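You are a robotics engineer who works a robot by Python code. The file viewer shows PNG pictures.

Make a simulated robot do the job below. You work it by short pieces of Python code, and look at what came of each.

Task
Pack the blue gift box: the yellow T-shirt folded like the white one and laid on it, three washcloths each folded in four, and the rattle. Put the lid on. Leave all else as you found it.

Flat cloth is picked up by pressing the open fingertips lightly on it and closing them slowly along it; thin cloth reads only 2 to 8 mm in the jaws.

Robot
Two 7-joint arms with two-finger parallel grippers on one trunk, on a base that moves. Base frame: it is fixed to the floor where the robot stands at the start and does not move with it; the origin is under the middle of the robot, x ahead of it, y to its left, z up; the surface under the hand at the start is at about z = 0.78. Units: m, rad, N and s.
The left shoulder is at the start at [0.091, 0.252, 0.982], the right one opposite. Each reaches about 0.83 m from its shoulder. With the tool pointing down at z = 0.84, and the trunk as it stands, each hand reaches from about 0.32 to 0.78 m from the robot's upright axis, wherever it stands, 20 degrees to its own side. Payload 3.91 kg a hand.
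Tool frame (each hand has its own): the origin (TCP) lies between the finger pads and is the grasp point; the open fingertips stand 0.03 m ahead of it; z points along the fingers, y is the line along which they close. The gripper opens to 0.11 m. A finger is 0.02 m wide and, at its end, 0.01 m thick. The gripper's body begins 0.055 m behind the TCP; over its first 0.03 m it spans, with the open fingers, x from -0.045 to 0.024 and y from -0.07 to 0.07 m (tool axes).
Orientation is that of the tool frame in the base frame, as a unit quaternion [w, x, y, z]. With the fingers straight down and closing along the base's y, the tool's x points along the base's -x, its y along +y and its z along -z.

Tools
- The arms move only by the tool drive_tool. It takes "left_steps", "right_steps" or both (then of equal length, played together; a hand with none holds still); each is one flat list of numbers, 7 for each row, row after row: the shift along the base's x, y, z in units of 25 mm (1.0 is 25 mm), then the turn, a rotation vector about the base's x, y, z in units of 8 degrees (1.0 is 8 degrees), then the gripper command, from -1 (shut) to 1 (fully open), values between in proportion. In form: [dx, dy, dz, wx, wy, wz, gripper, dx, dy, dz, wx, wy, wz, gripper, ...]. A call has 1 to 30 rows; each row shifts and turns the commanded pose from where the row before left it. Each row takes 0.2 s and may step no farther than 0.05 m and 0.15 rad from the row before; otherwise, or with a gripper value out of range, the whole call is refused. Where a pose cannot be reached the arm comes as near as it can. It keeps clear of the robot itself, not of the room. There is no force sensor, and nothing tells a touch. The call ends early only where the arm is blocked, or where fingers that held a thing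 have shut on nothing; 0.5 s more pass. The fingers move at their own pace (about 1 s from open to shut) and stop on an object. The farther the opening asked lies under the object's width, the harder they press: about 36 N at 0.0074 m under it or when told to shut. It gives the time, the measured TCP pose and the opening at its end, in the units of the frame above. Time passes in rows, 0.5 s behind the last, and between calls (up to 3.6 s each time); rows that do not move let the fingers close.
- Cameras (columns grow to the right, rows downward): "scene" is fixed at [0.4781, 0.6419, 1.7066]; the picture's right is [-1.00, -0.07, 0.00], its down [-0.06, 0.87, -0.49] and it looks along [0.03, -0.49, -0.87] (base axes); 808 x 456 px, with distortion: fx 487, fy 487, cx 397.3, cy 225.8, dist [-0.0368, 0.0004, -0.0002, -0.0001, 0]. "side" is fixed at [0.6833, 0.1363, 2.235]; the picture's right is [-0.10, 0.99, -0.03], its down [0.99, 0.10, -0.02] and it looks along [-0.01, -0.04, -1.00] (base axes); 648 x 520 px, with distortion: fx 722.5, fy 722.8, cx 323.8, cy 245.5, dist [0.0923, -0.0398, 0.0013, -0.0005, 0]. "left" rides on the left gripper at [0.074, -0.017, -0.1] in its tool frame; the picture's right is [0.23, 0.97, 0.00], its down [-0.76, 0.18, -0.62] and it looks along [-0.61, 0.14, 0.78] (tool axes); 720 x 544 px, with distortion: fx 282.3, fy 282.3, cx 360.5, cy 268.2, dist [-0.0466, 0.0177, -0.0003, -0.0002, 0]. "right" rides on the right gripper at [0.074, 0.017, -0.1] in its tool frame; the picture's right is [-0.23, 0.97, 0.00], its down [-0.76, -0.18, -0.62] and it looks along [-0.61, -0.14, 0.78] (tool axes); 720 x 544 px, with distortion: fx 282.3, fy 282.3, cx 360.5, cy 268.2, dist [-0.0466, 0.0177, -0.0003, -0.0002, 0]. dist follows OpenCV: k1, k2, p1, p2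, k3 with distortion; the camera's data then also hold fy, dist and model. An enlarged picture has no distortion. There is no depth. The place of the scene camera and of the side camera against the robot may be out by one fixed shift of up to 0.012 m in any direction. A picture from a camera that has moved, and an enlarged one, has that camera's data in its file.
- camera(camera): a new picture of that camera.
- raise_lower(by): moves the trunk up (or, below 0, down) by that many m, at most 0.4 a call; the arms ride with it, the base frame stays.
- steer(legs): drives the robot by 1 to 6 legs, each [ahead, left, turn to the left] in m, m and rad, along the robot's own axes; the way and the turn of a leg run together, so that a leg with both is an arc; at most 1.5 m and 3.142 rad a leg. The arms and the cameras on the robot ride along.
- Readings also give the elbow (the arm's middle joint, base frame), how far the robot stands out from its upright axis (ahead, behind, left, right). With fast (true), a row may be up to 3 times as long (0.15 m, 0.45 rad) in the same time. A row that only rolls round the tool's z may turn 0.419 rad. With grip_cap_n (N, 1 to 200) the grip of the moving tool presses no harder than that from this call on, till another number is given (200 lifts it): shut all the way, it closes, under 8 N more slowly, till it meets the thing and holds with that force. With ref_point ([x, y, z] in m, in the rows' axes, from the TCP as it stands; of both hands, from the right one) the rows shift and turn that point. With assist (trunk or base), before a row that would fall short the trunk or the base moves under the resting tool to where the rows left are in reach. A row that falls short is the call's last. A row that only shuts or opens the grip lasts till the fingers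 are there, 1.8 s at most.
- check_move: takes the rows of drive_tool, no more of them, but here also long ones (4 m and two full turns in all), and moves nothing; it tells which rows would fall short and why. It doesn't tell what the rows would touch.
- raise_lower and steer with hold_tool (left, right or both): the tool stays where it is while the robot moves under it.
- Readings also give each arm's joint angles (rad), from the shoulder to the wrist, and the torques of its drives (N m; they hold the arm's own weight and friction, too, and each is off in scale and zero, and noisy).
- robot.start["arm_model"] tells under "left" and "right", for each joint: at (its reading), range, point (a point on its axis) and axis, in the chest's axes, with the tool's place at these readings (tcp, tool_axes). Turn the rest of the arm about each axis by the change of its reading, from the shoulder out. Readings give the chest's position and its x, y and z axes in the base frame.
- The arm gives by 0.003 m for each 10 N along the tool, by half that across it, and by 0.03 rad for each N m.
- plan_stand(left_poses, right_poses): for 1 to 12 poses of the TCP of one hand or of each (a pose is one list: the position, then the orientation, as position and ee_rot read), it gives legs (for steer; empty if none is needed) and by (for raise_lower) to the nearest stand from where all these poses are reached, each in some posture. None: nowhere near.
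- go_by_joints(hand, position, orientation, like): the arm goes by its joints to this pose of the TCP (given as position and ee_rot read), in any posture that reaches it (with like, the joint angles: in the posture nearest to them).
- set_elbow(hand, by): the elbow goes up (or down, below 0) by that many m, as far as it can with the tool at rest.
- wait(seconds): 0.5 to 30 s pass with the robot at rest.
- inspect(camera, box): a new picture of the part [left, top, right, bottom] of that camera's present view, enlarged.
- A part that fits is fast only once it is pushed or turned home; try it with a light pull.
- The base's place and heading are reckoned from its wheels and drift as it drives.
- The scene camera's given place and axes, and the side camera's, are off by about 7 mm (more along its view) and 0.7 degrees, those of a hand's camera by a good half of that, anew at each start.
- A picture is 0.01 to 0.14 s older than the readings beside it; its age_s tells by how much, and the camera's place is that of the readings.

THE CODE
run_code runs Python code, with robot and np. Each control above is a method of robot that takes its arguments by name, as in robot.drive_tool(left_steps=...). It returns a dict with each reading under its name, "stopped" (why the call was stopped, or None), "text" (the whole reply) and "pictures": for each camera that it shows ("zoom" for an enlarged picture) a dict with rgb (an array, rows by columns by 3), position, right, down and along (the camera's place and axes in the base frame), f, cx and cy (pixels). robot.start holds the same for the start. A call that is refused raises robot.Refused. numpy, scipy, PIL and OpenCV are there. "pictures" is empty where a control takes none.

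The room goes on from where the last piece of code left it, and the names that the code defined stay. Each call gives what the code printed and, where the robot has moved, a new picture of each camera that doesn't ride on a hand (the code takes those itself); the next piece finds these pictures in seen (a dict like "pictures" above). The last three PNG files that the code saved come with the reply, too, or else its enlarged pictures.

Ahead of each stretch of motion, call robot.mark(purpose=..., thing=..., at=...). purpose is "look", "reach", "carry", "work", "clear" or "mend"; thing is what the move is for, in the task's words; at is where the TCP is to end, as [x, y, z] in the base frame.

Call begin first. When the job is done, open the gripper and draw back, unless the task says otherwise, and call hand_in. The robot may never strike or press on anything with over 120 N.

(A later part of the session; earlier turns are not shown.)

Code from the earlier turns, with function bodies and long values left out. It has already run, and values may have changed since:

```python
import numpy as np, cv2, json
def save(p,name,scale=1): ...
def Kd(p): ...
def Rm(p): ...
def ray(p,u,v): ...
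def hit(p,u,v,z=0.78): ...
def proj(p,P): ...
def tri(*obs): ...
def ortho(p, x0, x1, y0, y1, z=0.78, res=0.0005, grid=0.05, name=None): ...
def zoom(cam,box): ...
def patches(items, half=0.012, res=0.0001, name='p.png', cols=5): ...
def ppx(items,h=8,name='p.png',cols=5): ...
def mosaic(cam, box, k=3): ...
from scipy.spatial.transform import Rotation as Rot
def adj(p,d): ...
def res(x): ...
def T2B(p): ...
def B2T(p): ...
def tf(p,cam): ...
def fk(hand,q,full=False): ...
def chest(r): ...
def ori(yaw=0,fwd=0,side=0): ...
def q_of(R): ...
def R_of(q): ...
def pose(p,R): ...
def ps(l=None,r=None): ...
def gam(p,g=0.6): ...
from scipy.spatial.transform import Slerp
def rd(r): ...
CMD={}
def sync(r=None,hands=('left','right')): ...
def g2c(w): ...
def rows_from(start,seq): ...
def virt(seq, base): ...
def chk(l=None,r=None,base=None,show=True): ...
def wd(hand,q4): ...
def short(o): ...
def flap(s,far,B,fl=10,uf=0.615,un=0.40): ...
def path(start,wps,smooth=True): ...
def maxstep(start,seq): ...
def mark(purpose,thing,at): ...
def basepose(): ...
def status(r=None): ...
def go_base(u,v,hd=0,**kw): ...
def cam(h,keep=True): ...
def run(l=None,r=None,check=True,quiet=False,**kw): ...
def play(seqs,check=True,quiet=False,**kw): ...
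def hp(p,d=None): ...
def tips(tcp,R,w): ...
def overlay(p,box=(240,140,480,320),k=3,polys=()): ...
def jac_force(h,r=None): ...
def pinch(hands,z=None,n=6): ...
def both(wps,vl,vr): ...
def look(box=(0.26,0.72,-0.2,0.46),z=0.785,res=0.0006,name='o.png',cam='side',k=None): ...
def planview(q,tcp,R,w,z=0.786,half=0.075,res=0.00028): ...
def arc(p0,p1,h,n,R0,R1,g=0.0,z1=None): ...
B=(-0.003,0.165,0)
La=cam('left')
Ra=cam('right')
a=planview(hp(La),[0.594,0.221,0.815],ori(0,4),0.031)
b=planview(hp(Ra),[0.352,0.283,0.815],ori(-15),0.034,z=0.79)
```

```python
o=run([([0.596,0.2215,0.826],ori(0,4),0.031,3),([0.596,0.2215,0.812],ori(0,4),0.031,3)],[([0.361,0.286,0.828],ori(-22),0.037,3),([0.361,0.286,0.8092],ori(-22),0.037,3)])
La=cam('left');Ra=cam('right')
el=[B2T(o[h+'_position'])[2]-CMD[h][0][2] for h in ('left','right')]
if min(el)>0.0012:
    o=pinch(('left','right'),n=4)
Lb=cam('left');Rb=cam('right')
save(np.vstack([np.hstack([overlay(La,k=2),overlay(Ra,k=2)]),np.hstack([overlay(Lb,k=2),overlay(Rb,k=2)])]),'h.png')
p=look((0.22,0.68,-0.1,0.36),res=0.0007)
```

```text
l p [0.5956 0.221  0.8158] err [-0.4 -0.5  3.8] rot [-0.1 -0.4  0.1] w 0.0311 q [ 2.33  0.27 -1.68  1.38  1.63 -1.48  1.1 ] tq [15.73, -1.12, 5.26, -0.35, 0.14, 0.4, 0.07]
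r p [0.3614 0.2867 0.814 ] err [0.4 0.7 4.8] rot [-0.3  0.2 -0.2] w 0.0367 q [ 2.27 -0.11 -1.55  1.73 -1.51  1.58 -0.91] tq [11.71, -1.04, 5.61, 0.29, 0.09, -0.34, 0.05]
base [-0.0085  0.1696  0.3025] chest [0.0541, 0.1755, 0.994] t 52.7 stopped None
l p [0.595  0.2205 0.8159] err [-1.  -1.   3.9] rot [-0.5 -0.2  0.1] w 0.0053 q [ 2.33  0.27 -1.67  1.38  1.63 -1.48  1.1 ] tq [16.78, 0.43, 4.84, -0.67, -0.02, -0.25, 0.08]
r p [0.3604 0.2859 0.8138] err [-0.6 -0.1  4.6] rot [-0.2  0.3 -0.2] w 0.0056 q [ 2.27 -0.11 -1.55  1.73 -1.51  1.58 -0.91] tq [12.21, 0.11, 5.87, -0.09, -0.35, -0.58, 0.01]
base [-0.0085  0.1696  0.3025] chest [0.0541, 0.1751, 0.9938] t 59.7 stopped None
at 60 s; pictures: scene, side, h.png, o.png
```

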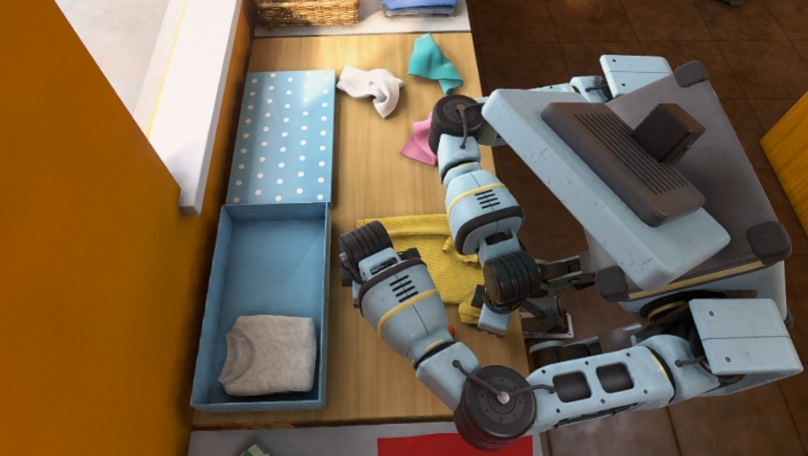

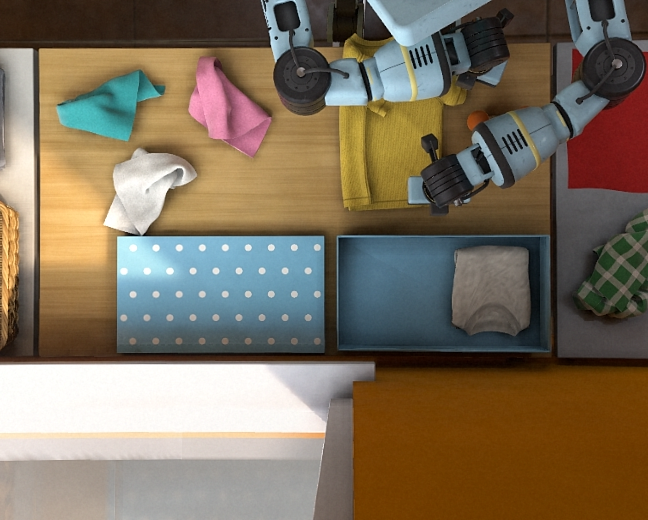

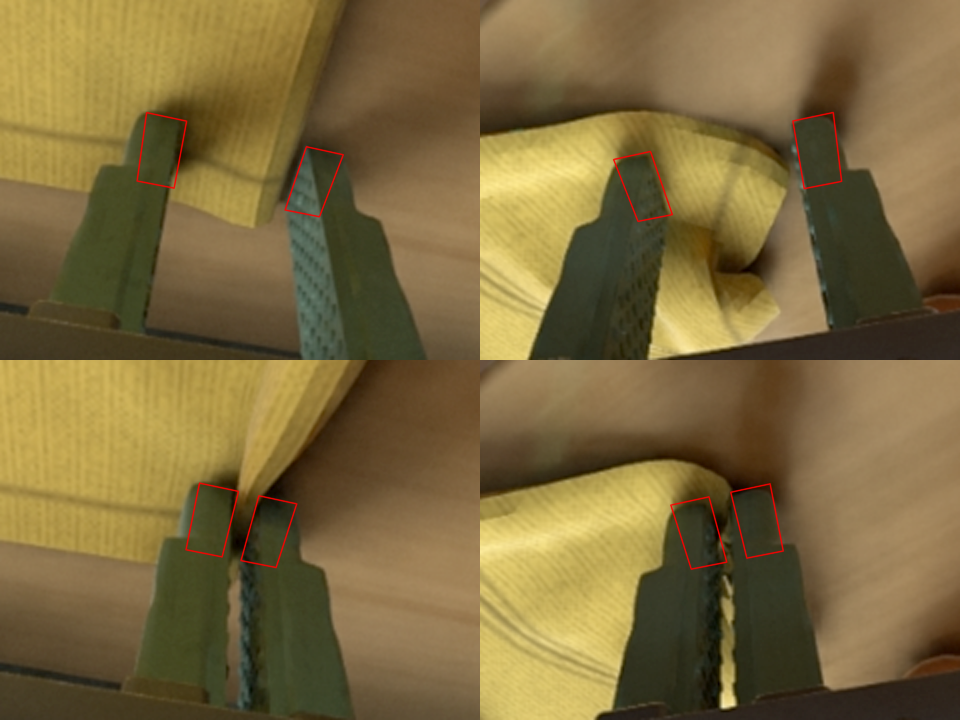

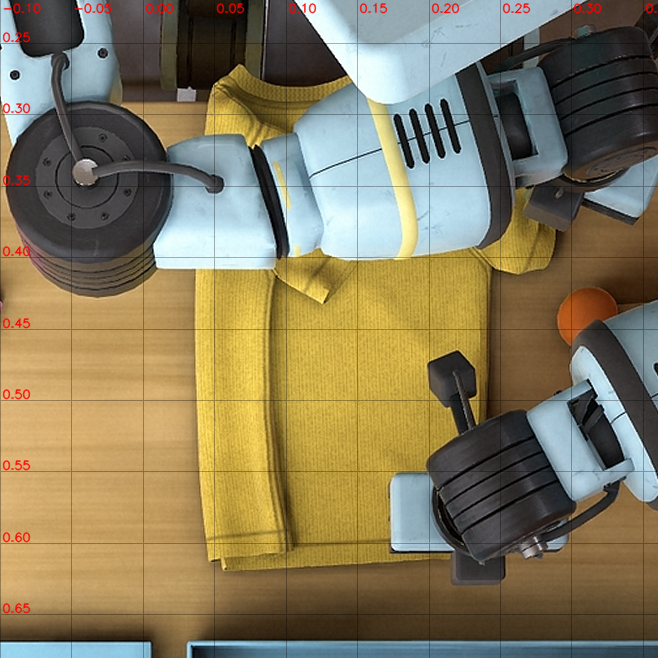

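```python
mark('work','yellow T-shirt',[0.596,0.167,0.829])
o=play({'left':arc([0.596,0.2215,0.816],[0.596,0.167,0.829],0.025,15,ori(0,4),ori(0,4,8)),
        'right':arc([0.361,0.286,0.814],[0.361,0.104,0.834],0.068,15,ori(-22),ori(12,0,5))})
La=cam('left');Ra=cam('right')
save(np.hstack([La['rgb'],Ra['rgb']]),'h.png')
p=look((0.22,0.68,-0.1,0.36),res=0.0007)
```

```text
l p [0.5961 0.1668 0.8292] err [ 0.1 -0.2  0.2] rot [ 0.1  0.  -0. ] w 0.0031 q [ 2.36  0.03 -1.71  1.15  1.64 -1.61  1.11] tq [20.57, 0.73, 6.68, -1.2, -0.06, 0.0, 0.08]
r p [0.361  0.104  0.8338] err [-0.   0.  -0.2] rot [-0.2  0.3 -0. ] w 0.0028 q [ 2.18  0.5  -1.4   2.27 -1.5   1.63 -1.57] tq [15.04, -0.38, 7.89, 0.29, 0.25, -0.07, 0.08]
base [-0.0085  0.1696  0.3025] chest [0.0545, 0.1758, 0.9946] t 63.2 stopped None
at 63 s; pictures: scene, side, h.png, o.png
```

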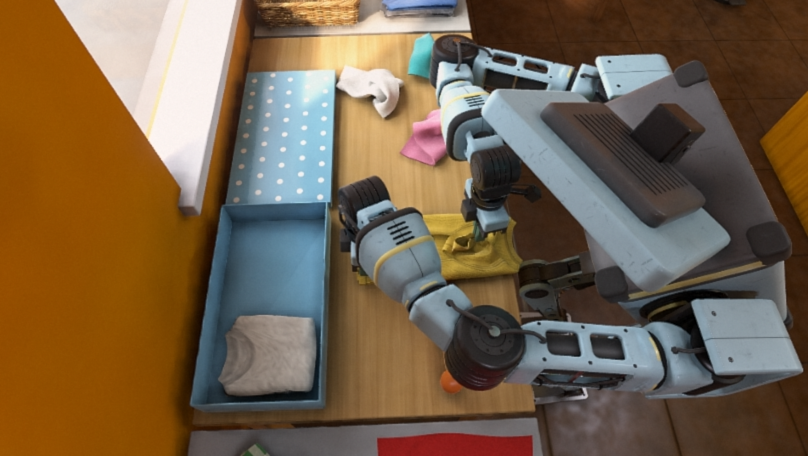

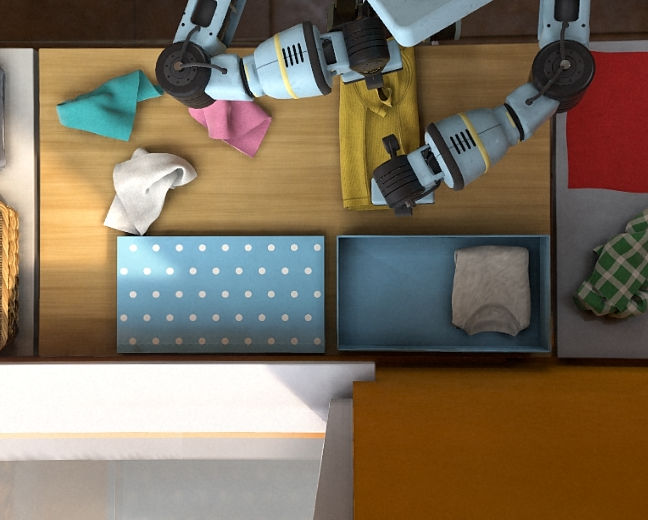

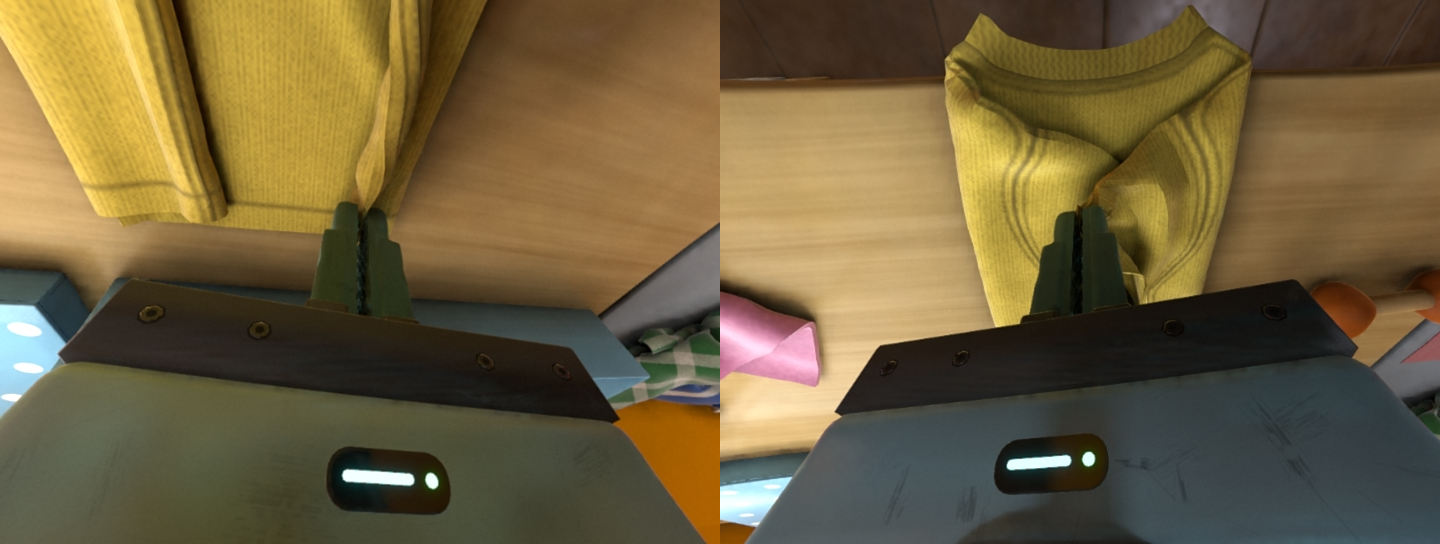

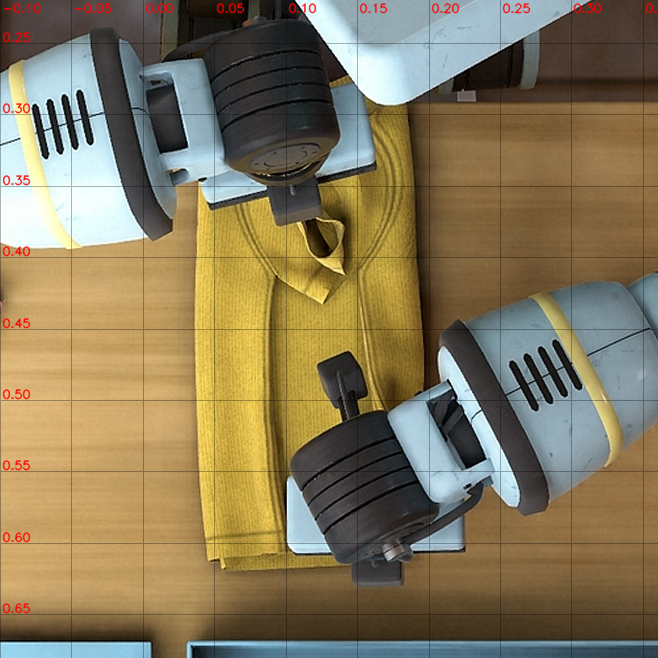

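```python
mark('clear','yellow T-shirt',[0.596,0.122,0.825])
o=run([([0.596,0.152,0.826],ori(0,6,0),0.025,3),([0.595,0.122,0.825],ori(0,8,-5),0.028,5)],
      [([0.365,0.087,0.831],ori(12,0,-5),0.026,3),([0.372,0.056,0.829],ori(12,0,-12),0.028,5)])
La=cam('left');Ra=cam('right')
save(np.hstack([La['rgb'],Ra['rgb']]),'h.png')
p=look((0.22,0.68,-0.1,0.36),res=0.0007)
```

```text
l p [0.5951 0.1219 0.826 ] err [ 0.1 -0.1  1. ] rot [ 0.2 -0.1  0.1] w 0.028 q [ 2.32  0.05 -1.66  1.23  1.61 -1.4   1.18] tq [20.24, 1.46, 7.6, -0.6, 0.04, 0.3, 0.05]
r p [0.3724 0.0562 0.8293] err [0.4 0.2 0.3] rot [ 0.   0.3 -0.1] w 0.0288 q [ 2.31  0.49 -1.57  2.22 -1.43  1.76 -1.61] tq [14.78, 0.05, 7.53, -0.3, 0.08, 0.04, 0.05]
base [-0.0085  0.1696  0.3025] chest [0.0542, 0.1758, 0.9965] t 65.3 stopped None
at 65 s; pictures: scene, side, h.png, o.png
```

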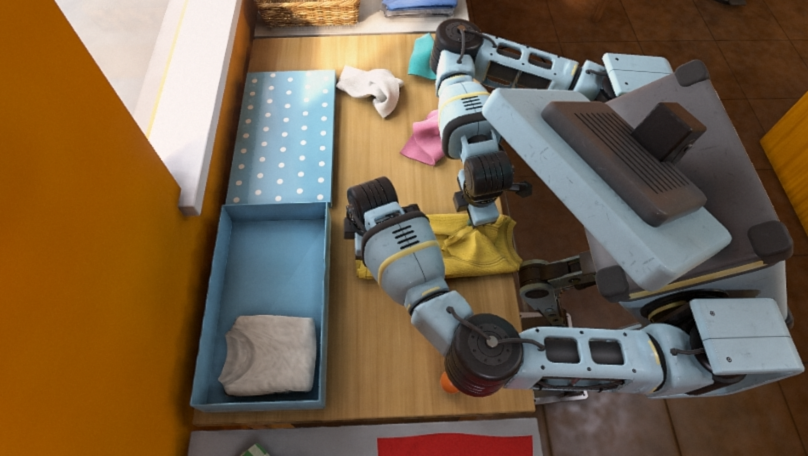

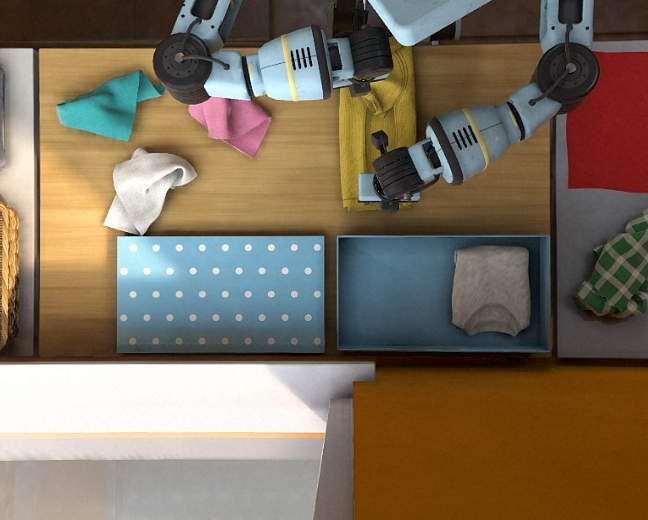

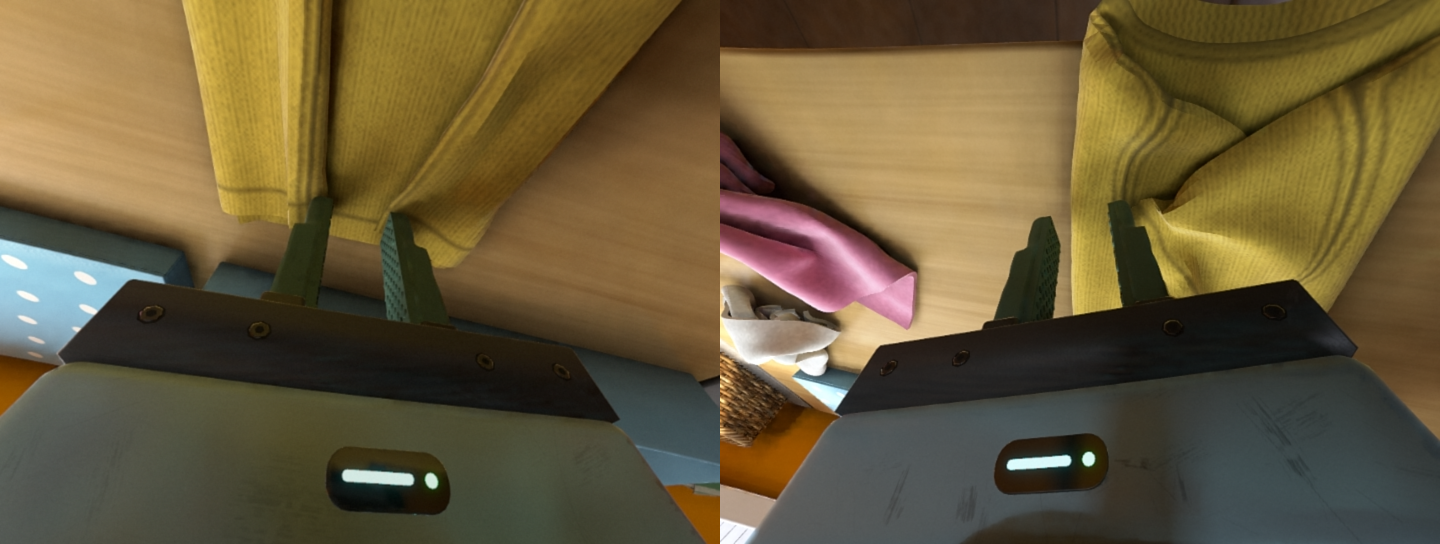

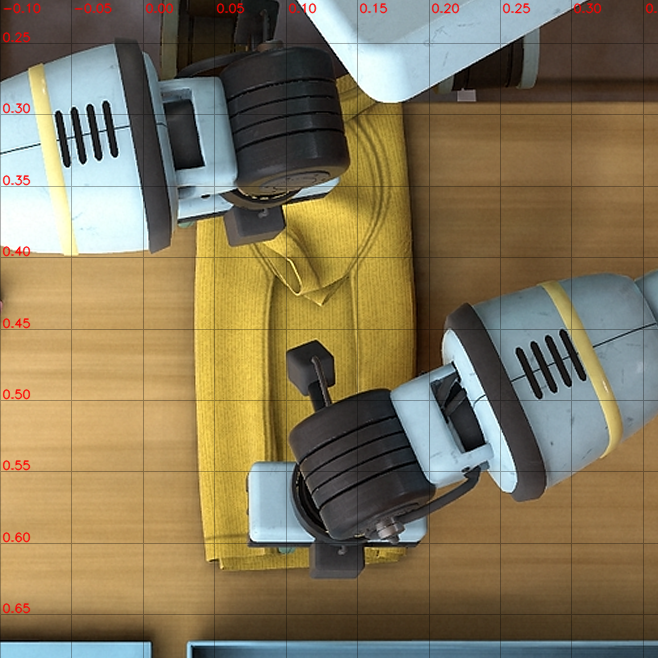

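```python
def tipw(tip,R): return np.array(tip,float)-0.03*R[:,2]
def half(B,sl,sr,fw0=0):
    def seq(v,s):
        return [(tipw([0.33,v,0.86],ori(-60,0,s)),ori(-60,0,s)),(tipw([0.298,v,0.83],ori(-90,fw0,s)),ori(-90,fw0,s)),(tipw([0.298,v,0.787],ori(-90,fw0,s)),ori(-90,fw0,s)),(tipw([0.35,v,0.89],ori(-90,0,s)),ori(-90,0,s)),(tipw([0.45,v,0.92],ori(-90,0,s)),ori(-90,0,s)),(tipw([0.59,v,0.81],ori(-90,0,s)),ori(-90,0,s)),(tipw([0.645,v,0.805],ori(-90,15,s)),ori(-90,15,s))]
    l=seq(0.172,-sl); l[0]=([0.45,0.25,0.88],ori(-45,0,-10))
    return short(chk(l,seq(0.056,sr),base=B,show=False))[:330]
for B in [None,(-0.01,0.115,0),(-0.04,0.17,0),(-0.03,0.13,0)]:
    for sl,sr in [(15,15),(20,20),(25,5),(30,0)]:
        print(B,sl,sr,half(B,sl,sr))
```

```text
None 15 15 r:row 2, 3, 4 (row 2: joint 4 at its end (1 is at the shoulder); short by 0.027 m and 0.314 rad
None 20 20 r:row 2, 3, 4 (row 2: joint 4 at its end (1 is at the shoulder); short by 0.035 m and 0.401 rad
None 25 5 r:row 2, 3 (row 2: joint 4 at its end (1 is at the shoulder); short by 0.007 m and 0.07 rad
None 30 0 l:row 3 (row 3: joint 4 at its end (1 is at the shoulder); short by 0.043 m and 0.0 rad | r:row 3 (row 3: joint 4 at its end (1 is at the shoulder); short by 0.011 m and 0.0 rad
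(-0.01, 0.115, 0) 15 15 l:row 3 (row 3: joint 4 at its end (1 is at the shoulder); short by 0.031 m and 0.0 rad | r:row 3 (row 3: joint 4 at its end (1 is at the shoulder); short by 0.011 m and 0.0 rad
(-0.01, 0.115, 0) 20 20 l:row 2, 3 (row 2: joint 4 at its end (1 is at the shoulder); short by 0.014 m and 0.07 rad | r:row 2, 3 (row 2: joint 4 at its end (1 is at the shoulder); short by 0.008 m and 0.087 rad
(-0.01, 0.115, 0) 25 5 l:row 2, 3, 4 (row 2: joint 4 at its end (1 is at the shoulder); short by 0.025 m and 0.122 rad
(-0.01, 0.115, 0) 30 0 l:row 2, 3, 4 (row 2: joint 4 at its end (1 is at the shoulder); short by 0.035 m and 0.175 rad
(-0.04, 0.17, 0) 15 15 OK
(-0.04, 0.17, 0) 20 20 r:row 3 (row 3: joint 4 at its end (1 is at the shoulder); short by 0.033 m and 0.0 rad
(-0.04, 0.17, 0) 25 5 OK
(-0.04, 0.17, 0) 30 0 OK
(-0.03, 0.13, 0) 15 15 OK
(-0.03, 0.13, 0) 20 20 OK
(-0.03, 0.13, 0) 25 5 OK
(-0.03, 0.13, 0) 30 0 l:row 2, 3 (row 2: joint 4 at its end (1 is at the shoulder); short by 0.004 m and 0.017 rad
at 65 s; pictures: scene, side
```

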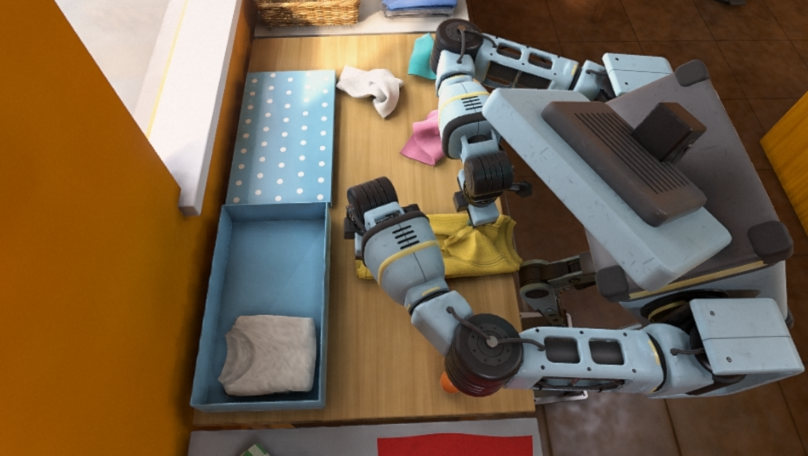

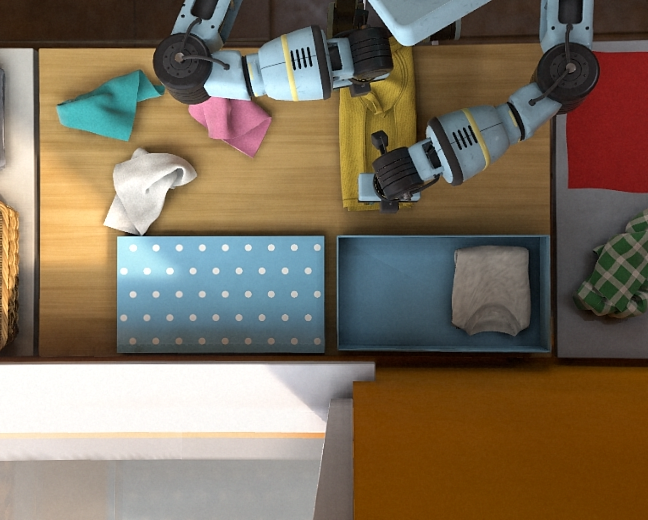

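```python
B=(-0.05,0.135,0)
for s in (10,13): print(s,half(B,s,s,5))
mark('reach','yellow T-shirt',[0.29,0.178,0.817])
o=run([([0.59,0.125,0.85],ori(-3,8,-5),0.03,2),([0.54,0.19,0.88],ori(-25,5,-8),0.035,4)],[([0.372,0.056,0.853],ori(5,0,-8),0.03,2),([0.375,0.066,0.88],ori(-20,0,0),0.035,4)],quiet=True)
o=go_base(*B)
RL=ori(-90,5,-14);RR=ori(-90,5,14)
o=run([([0.38,0.205,0.885],ori(-65,3,-14),0.038,6),(tipw([0.292,0.172,0.825],RL),RL,0.038,6)],[([0.31,0.04,0.875],ori(-60,3,8),0.038,6),(tipw([0.292,0.056,0.825],RR),RR,0.038,6)])
La=cam('left');Ra=cam('right')
a=planview(hp(La),tipw([0.292,0.172,0.79],RL),RL,0.038,z=0.788); b=planview(hp(Ra),tipw([0.292,0.056,0.79],RR),RR,0.038,z=0.788)
save(np.hstack([a,b]),'h2.png'); save(np.hstack([La['rgb'],Ra['rgb']]),'h.png')
p=look((0.22,0.68,-0.1,0.36),res=0.0007)
```

```text
10 OK
13 OK
l p [0.4975 0.1521 0.8806] err [0. 0. 0.] rot [0. 0. 0.] w 0.0339 q [ 2.41  0.33 -1.57  1.61  1.71 -1.47  0.85] tq [18.61, -0.19, 7.82, -1.15, -0.01, 0.25, 0.11]
r p [0.3326 0.0293 0.8803] err [0. 0. 0.] rot [0. 0. 0.] w 0.0347 q [ 2.38  0.58 -1.44  2.24 -1.32  1.65 -1.12] tq [14.56, -0.23, 7.6, -0.88, 0.11, -0.09, 0.03]
base [-0.0456  0.1348 -0.2131] chest [0.0165, 0.1356, 0.9944] t 68.7 stopped None
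l p [0.2898 0.1787 0.8542] err [ 0.4 -0.6  0.2] rot [-0.1 -0.1  0.2] w 0.037 q [ 2.37  0.52 -1.49  2.42  1.61 -1.37  0.36] tq [13.11, 0.21, 6.5, -1.02, -0.02, 0.36, 0.13]
r p [0.2893 0.0492 0.8539] err [-0.1  0.5 -0.1] rot [-0.1  0.   0.1] w 0.0378 q [ 2.37  0.66 -1.49  2.48 -1.5   1.37  0.26] tq [12.85, -0.18, 7.23, -1.03, -0.03, -0.26, 0.0]
base [-0.0458  0.1346 -0.2131] chest [0.0167, 0.1359, 0.9932] t 71.5 stopped None
at 71 s; pictures: scene, side, h2.png, h.png, o.png
```

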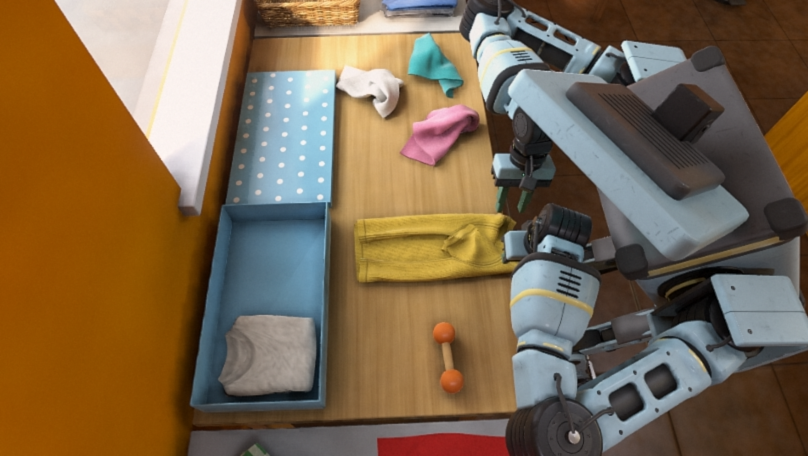

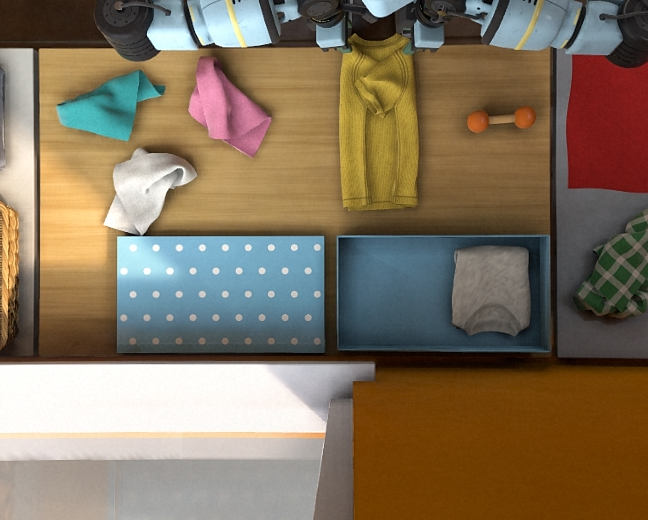

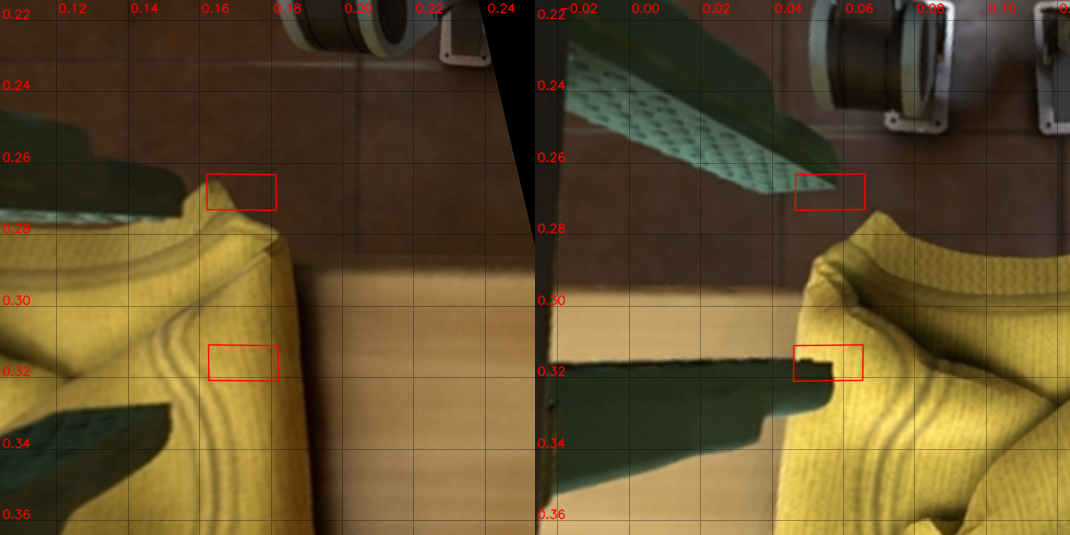

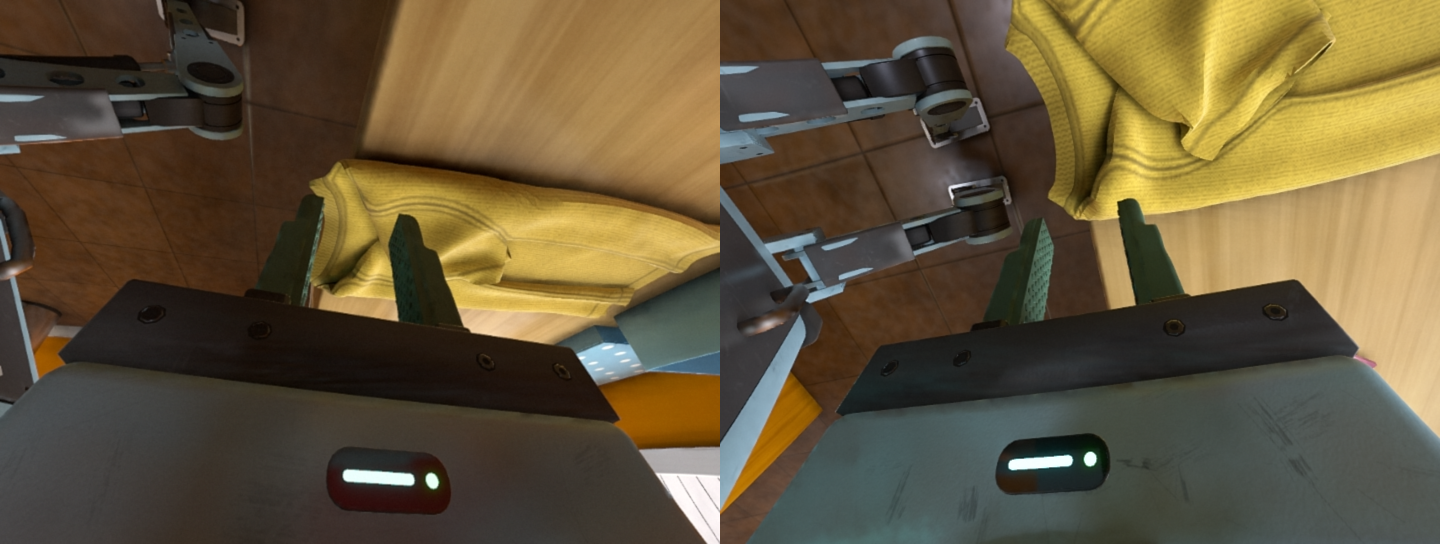

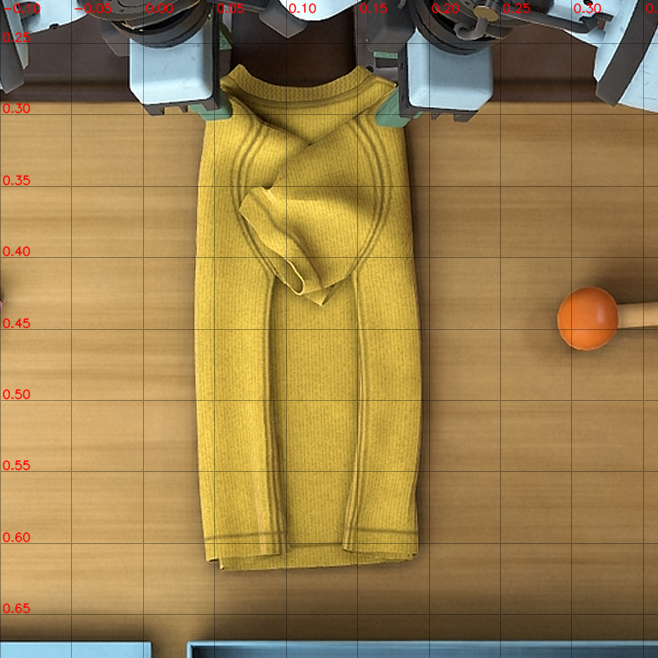

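```python
o=run([(tipw([0.291,0.174,0.797],RL),RL,0.038,3),(tipw([0.291,0.174,0.7845],RL),RL,0.038,3)],[(tipw([0.298,0.062,0.796],RR),RR,0.038,3),(tipw([0.298,0.062,0.782],RR),RR,0.038,3)])
La=cam('left');Ra=cam('right')
el=[B2T(o[h+'_position'])[2]-CMD[h][0][2] for h in ('left','right')]
RL2=ori(-90,2,-14);RR2=ori(-90,2,14)
if min(el)>0.0012:
    o=run([(tipw([0.296,0.174,0.7845],RL2),RL2,0.015,4),(tipw([0.297,0.174,0.7845],RL2),RL2,0.0,1),(tipw([0.297,0.174,0.7845],RL2),RL2,0.0,1)],
          [(tipw([0.303,0.062,0.782],RR2),RR2,0.015,4),(tipw([0.304,0.062,0.782],RR2),RR2,0.0,1),(tipw([0.304,0.062,0.782],RR2),RR2,0.0,1)])
Lb=cam('left');Rb=cam('right')
save(np.vstack([np.hstack([overlay(La,k=2),overlay(Ra,k=2)]),np.hstack([overlay(Lb,k=2),overlay(Rb,k=2)])]),'h.png')
p=look((0.22,0.68,-0.1,0.36),res=0.0007)
```

```text
l p [0.2882 0.1812 0.8138] err [-0.2 -0.1  0.3] rot [-0.2 -0.   0. ] w 0.037 q [ 2.29  0.53 -1.58  2.45  1.47 -1.34  0.38] tq [12.66, -0.2, 5.59, -0.13, -0.06, 0.35, 0.15]
r p [0.2956 0.0551 0.814 ] err [0.2 0.4 3. ] rot [ 0.  -0.3  0.1] w 0.0378 q [ 2.28  0.64 -1.57  2.48 -1.66  1.34  0.28] tq [11.61, -0.81, 5.25, 0.35, 0.23, 0.09, 0.15]
base [-0.0458  0.1346 -0.2131] chest [0.0162, 0.1359, 0.9933] t 73.0 stopped None
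at 73 s; pictures: scene, side, h.png, o.png
```

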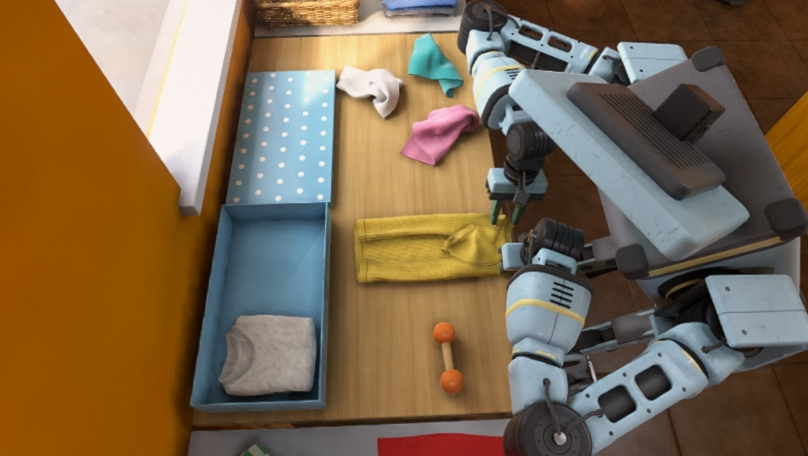

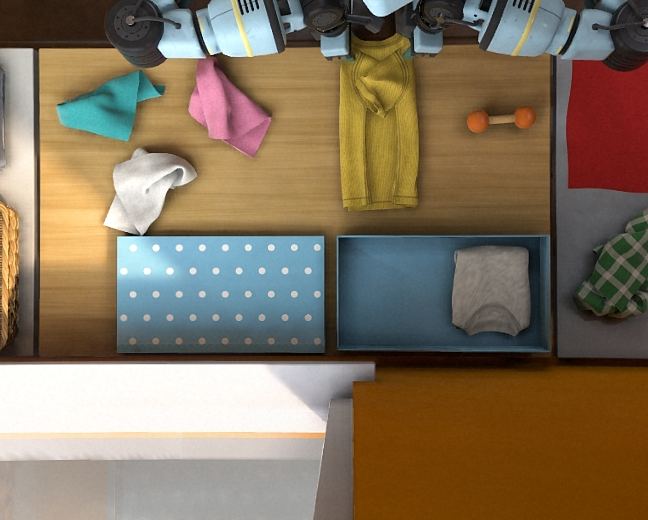

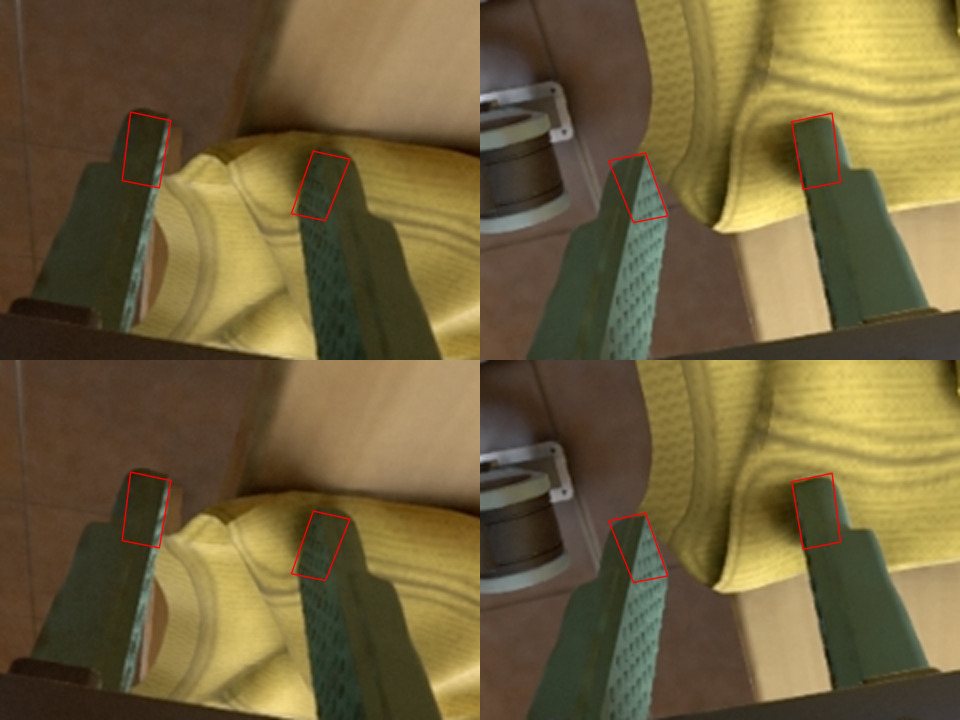

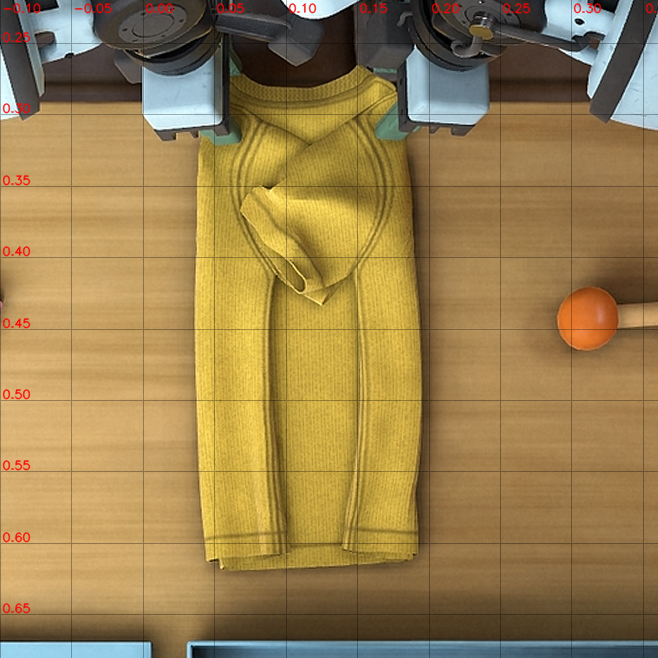

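```python
o=run([(tipw([0.291,0.173,0.7805],RL),RL,0.038,2),(tipw([0.296,0.173,0.7805],RL2),RL2,0.015,4),(tipw([0.297,0.173,0.7805],RL2),RL2,0.0,1),(tipw([0.297,0.173,0.7805],RL2),RL2,0.0,1)],
      [(tipw([0.298,0.062,0.7815],RR),RR,0.038,2),(tipw([0.303,0.062,0.7815],RR2),RR2,0.015,4),(tipw([0.304,0.062,0.7815],RR2),RR2,0.0,1),(tipw([0.304,0.062,0.7815],RR2),RR2,0.0,1)])
Lb=cam('left');Rb=cam('right')
save(np.hstack([overlay(Lb,k=3),overlay(Rb,k=3)]),'h.png')
p=look((0.22,0.68,-0.1,0.36),res=0.0007)
```

```text
l p [0.2961 0.1799 0.8142] err [ 0.2 -0.3  4.6] rot [-0.4 -0.2 -0.2] w 0.007 q [ 2.27  0.54 -1.56  2.4   1.53 -1.33  0.3 ] tq [9.76, -0.55, 2.66, -0.1, 0.54, 0.03, 0.08]
r p [0.3025 0.0556 0.8153] err [-0.5  0.8  4.7] rot [ 0.  -0.4  0.1] w 0.007 q [ 2.28  0.65 -1.57  2.43 -1.59  1.32  0.21] tq [9.57, -0.47, 3.6, 0.35, 0.6, 0.31, 0.05]
base [-0.0458  0.1347 -0.0985] chest [0.016, 0.1362, 0.993] t 74.7 stopped None
at 75 s; pictures: scene, side, h.png, o.png
```

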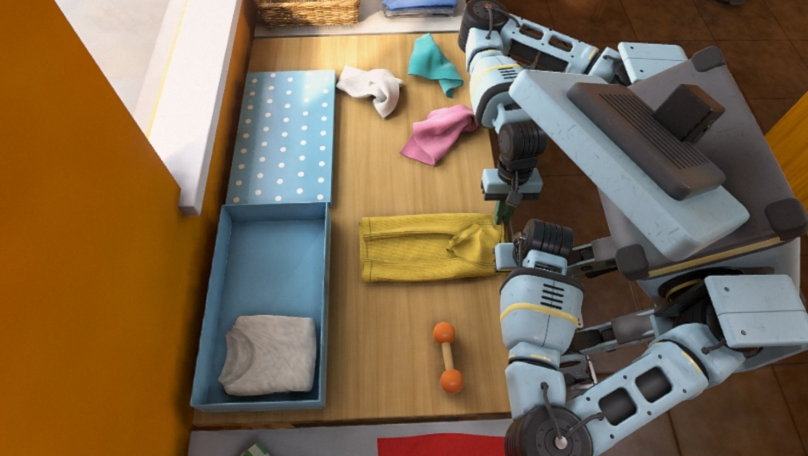

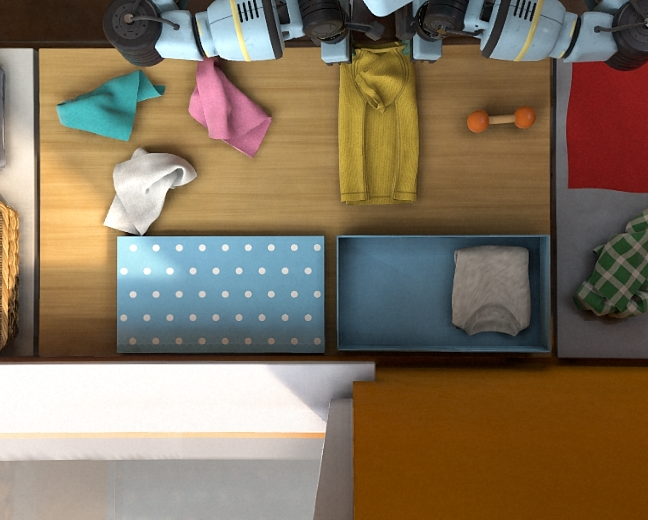

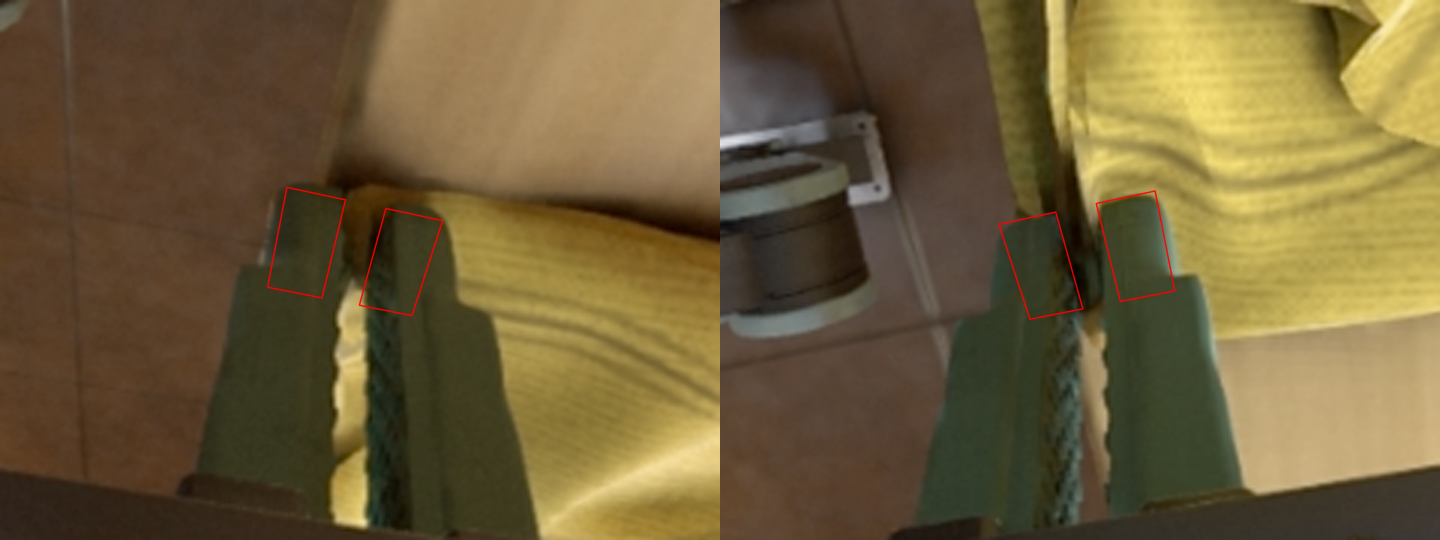

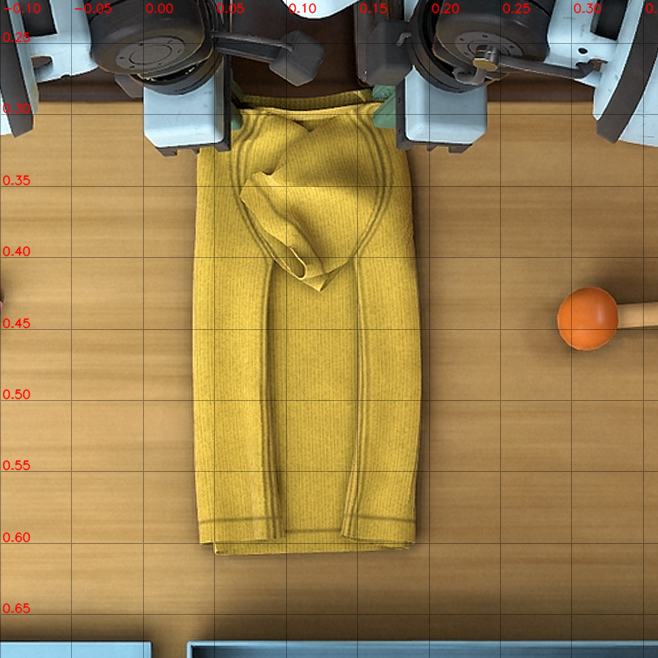

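```python
mark('work','yellow T-shirt',[0.573,0.18,0.835])
RL3=ori(-90,-5,-14);RR3=ori(-90,-5,14)
o=play({'left':arc(tipw([0.297,0.173,0.785],RL2),tipw([0.573,0.172,0.806],RL3),0.09,22,RL2,RL3),
        'right':arc(tipw([0.304,0.062,0.786],RR2),tipw([0.578,0.061,0.805],RR3),0.09,22,RR2,RR3)})
La=cam('left');Ra=cam('right')
save(np.hstack([La['rgb'],Ra['rgb']]),'h.png')
p=look((0.35,0.68,-0.05,0.30),res=0.0005)
```

```text
l p [0.5767 0.1788 0.8349] err [ 1.2 -0.5 -0.1] rot [-0.1 -0.2  0.1] w 0.0031 q [ 2.24  0.27 -1.5   1.16  1.78 -1.52 -0.68] tq [20.97, -0.63, 6.9, 0.26, 0.16, 0.1, 0.11]
r p [0.5805 0.0536 0.8343] err [-0.1 -0.1  0.3] rot [ 0.2 -0.1 -0.1] w 0.0034 q [ 2.24  0.33 -1.5   1.18 -1.35  1.52 -0.73] tq [21.32, -0.24, 7.58, 0.87, 0.39, -0.11, 0.12]
base [-0.0457  0.1346 -0.2131] chest [0.0165, 0.1361, 0.9943] t 79.5 stopped None
at 80 s; pictures: scene, side, h.png, o.png
```

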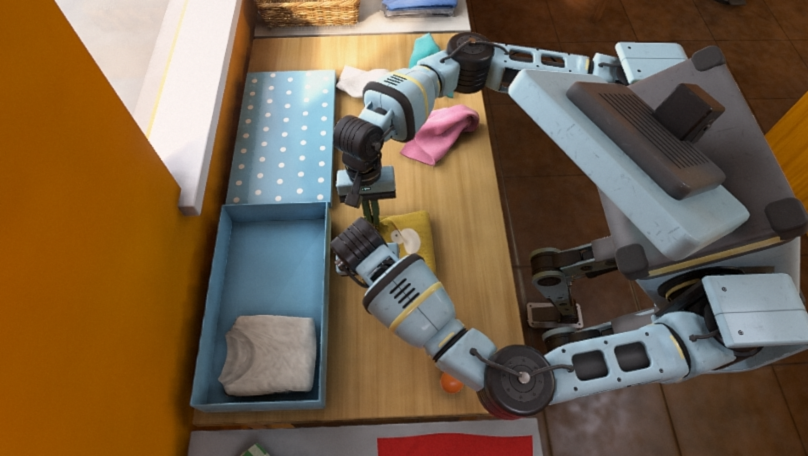

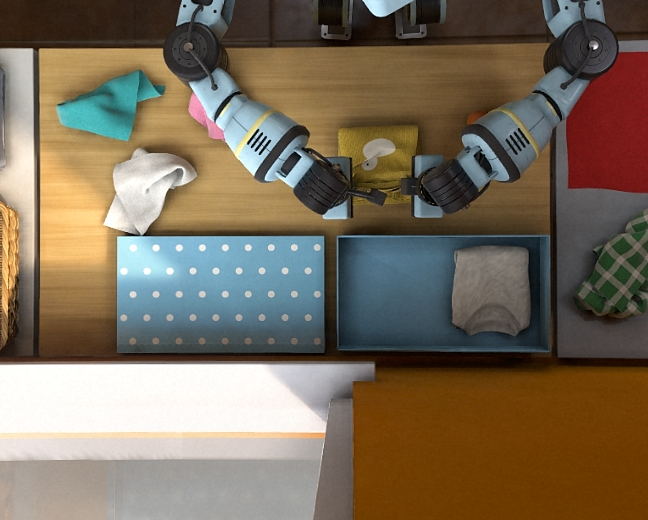

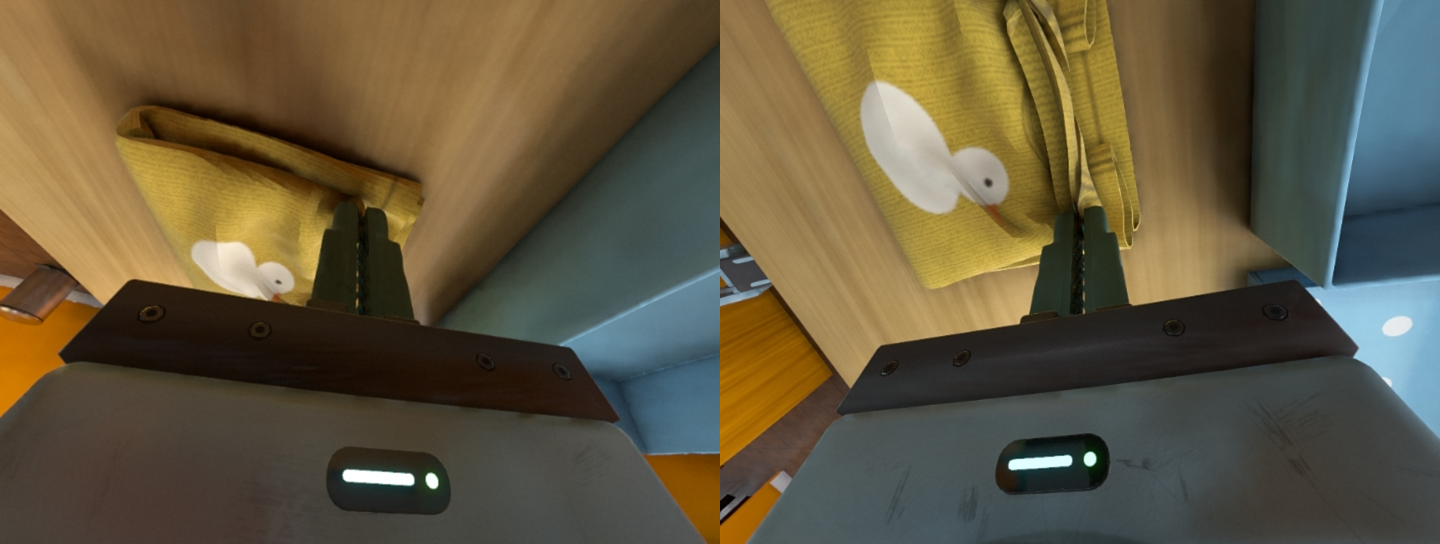

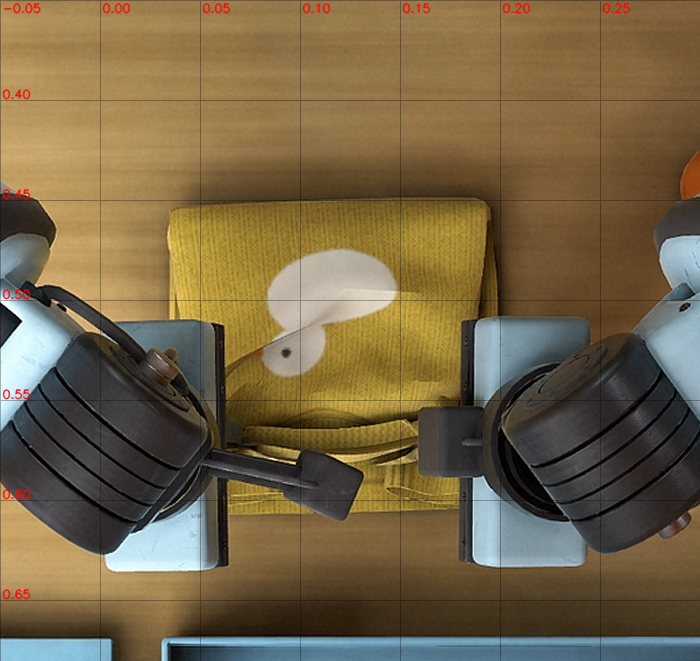

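```python
mark('clear','yellow T-shirt',[0.625,0.18,0.835])
def Ls(f): return ori(-90,f,-14)
def Rs(f): return ori(-90,f,14)
o=run([(tipw([0.590,0.172,0.804],Ls(2)),Ls(2),0.025,3),(tipw([0.625,0.172,0.803],Ls(12)),Ls(12),0.027,5)],
      [(tipw([0.595,0.061,0.803],Rs(2)),Rs(2),0.025,3),(tipw([0.630,0.061,0.802],Rs(12)),Rs(12),0.027,5)])
La=cam('left');Ra=cam('right')
save(np.hstack([La['rgb'],Ra['rgb']]),'h.png')
p=look((0.35,0.68,-0.05,0.30),res=0.0005)
```

```text
l p [0.6196 0.1783 0.8312] err [ 0.8 -0.9 -0.3] rot [ 0.3 -0.1 -0.2] w 0.0252 q [ 2.26  0.3  -1.55  1.23  1.57 -1.3  -0.64] tq [20.88, 0.34, 7.3, 0.4, -0.03, 0.47, 0.11]
r p [0.6241 0.0542 0.8304] err [ 0.3  0.4 -0.1] rot [-0.1 -0.   0.2] w 0.0255 q [ 2.24  0.36 -1.53  1.24 -1.56  1.31 -0.7 ] tq [22.18, 0.48, 8.68, 0.68, 0.05, -0.46, 0.08]
base [-0.0458  0.1346 -0.2131] chest [0.0165, 0.1361, 0.9941] t 81.6 stopped None
at 82 s; pictures: scene, side, h.png, o.png
```

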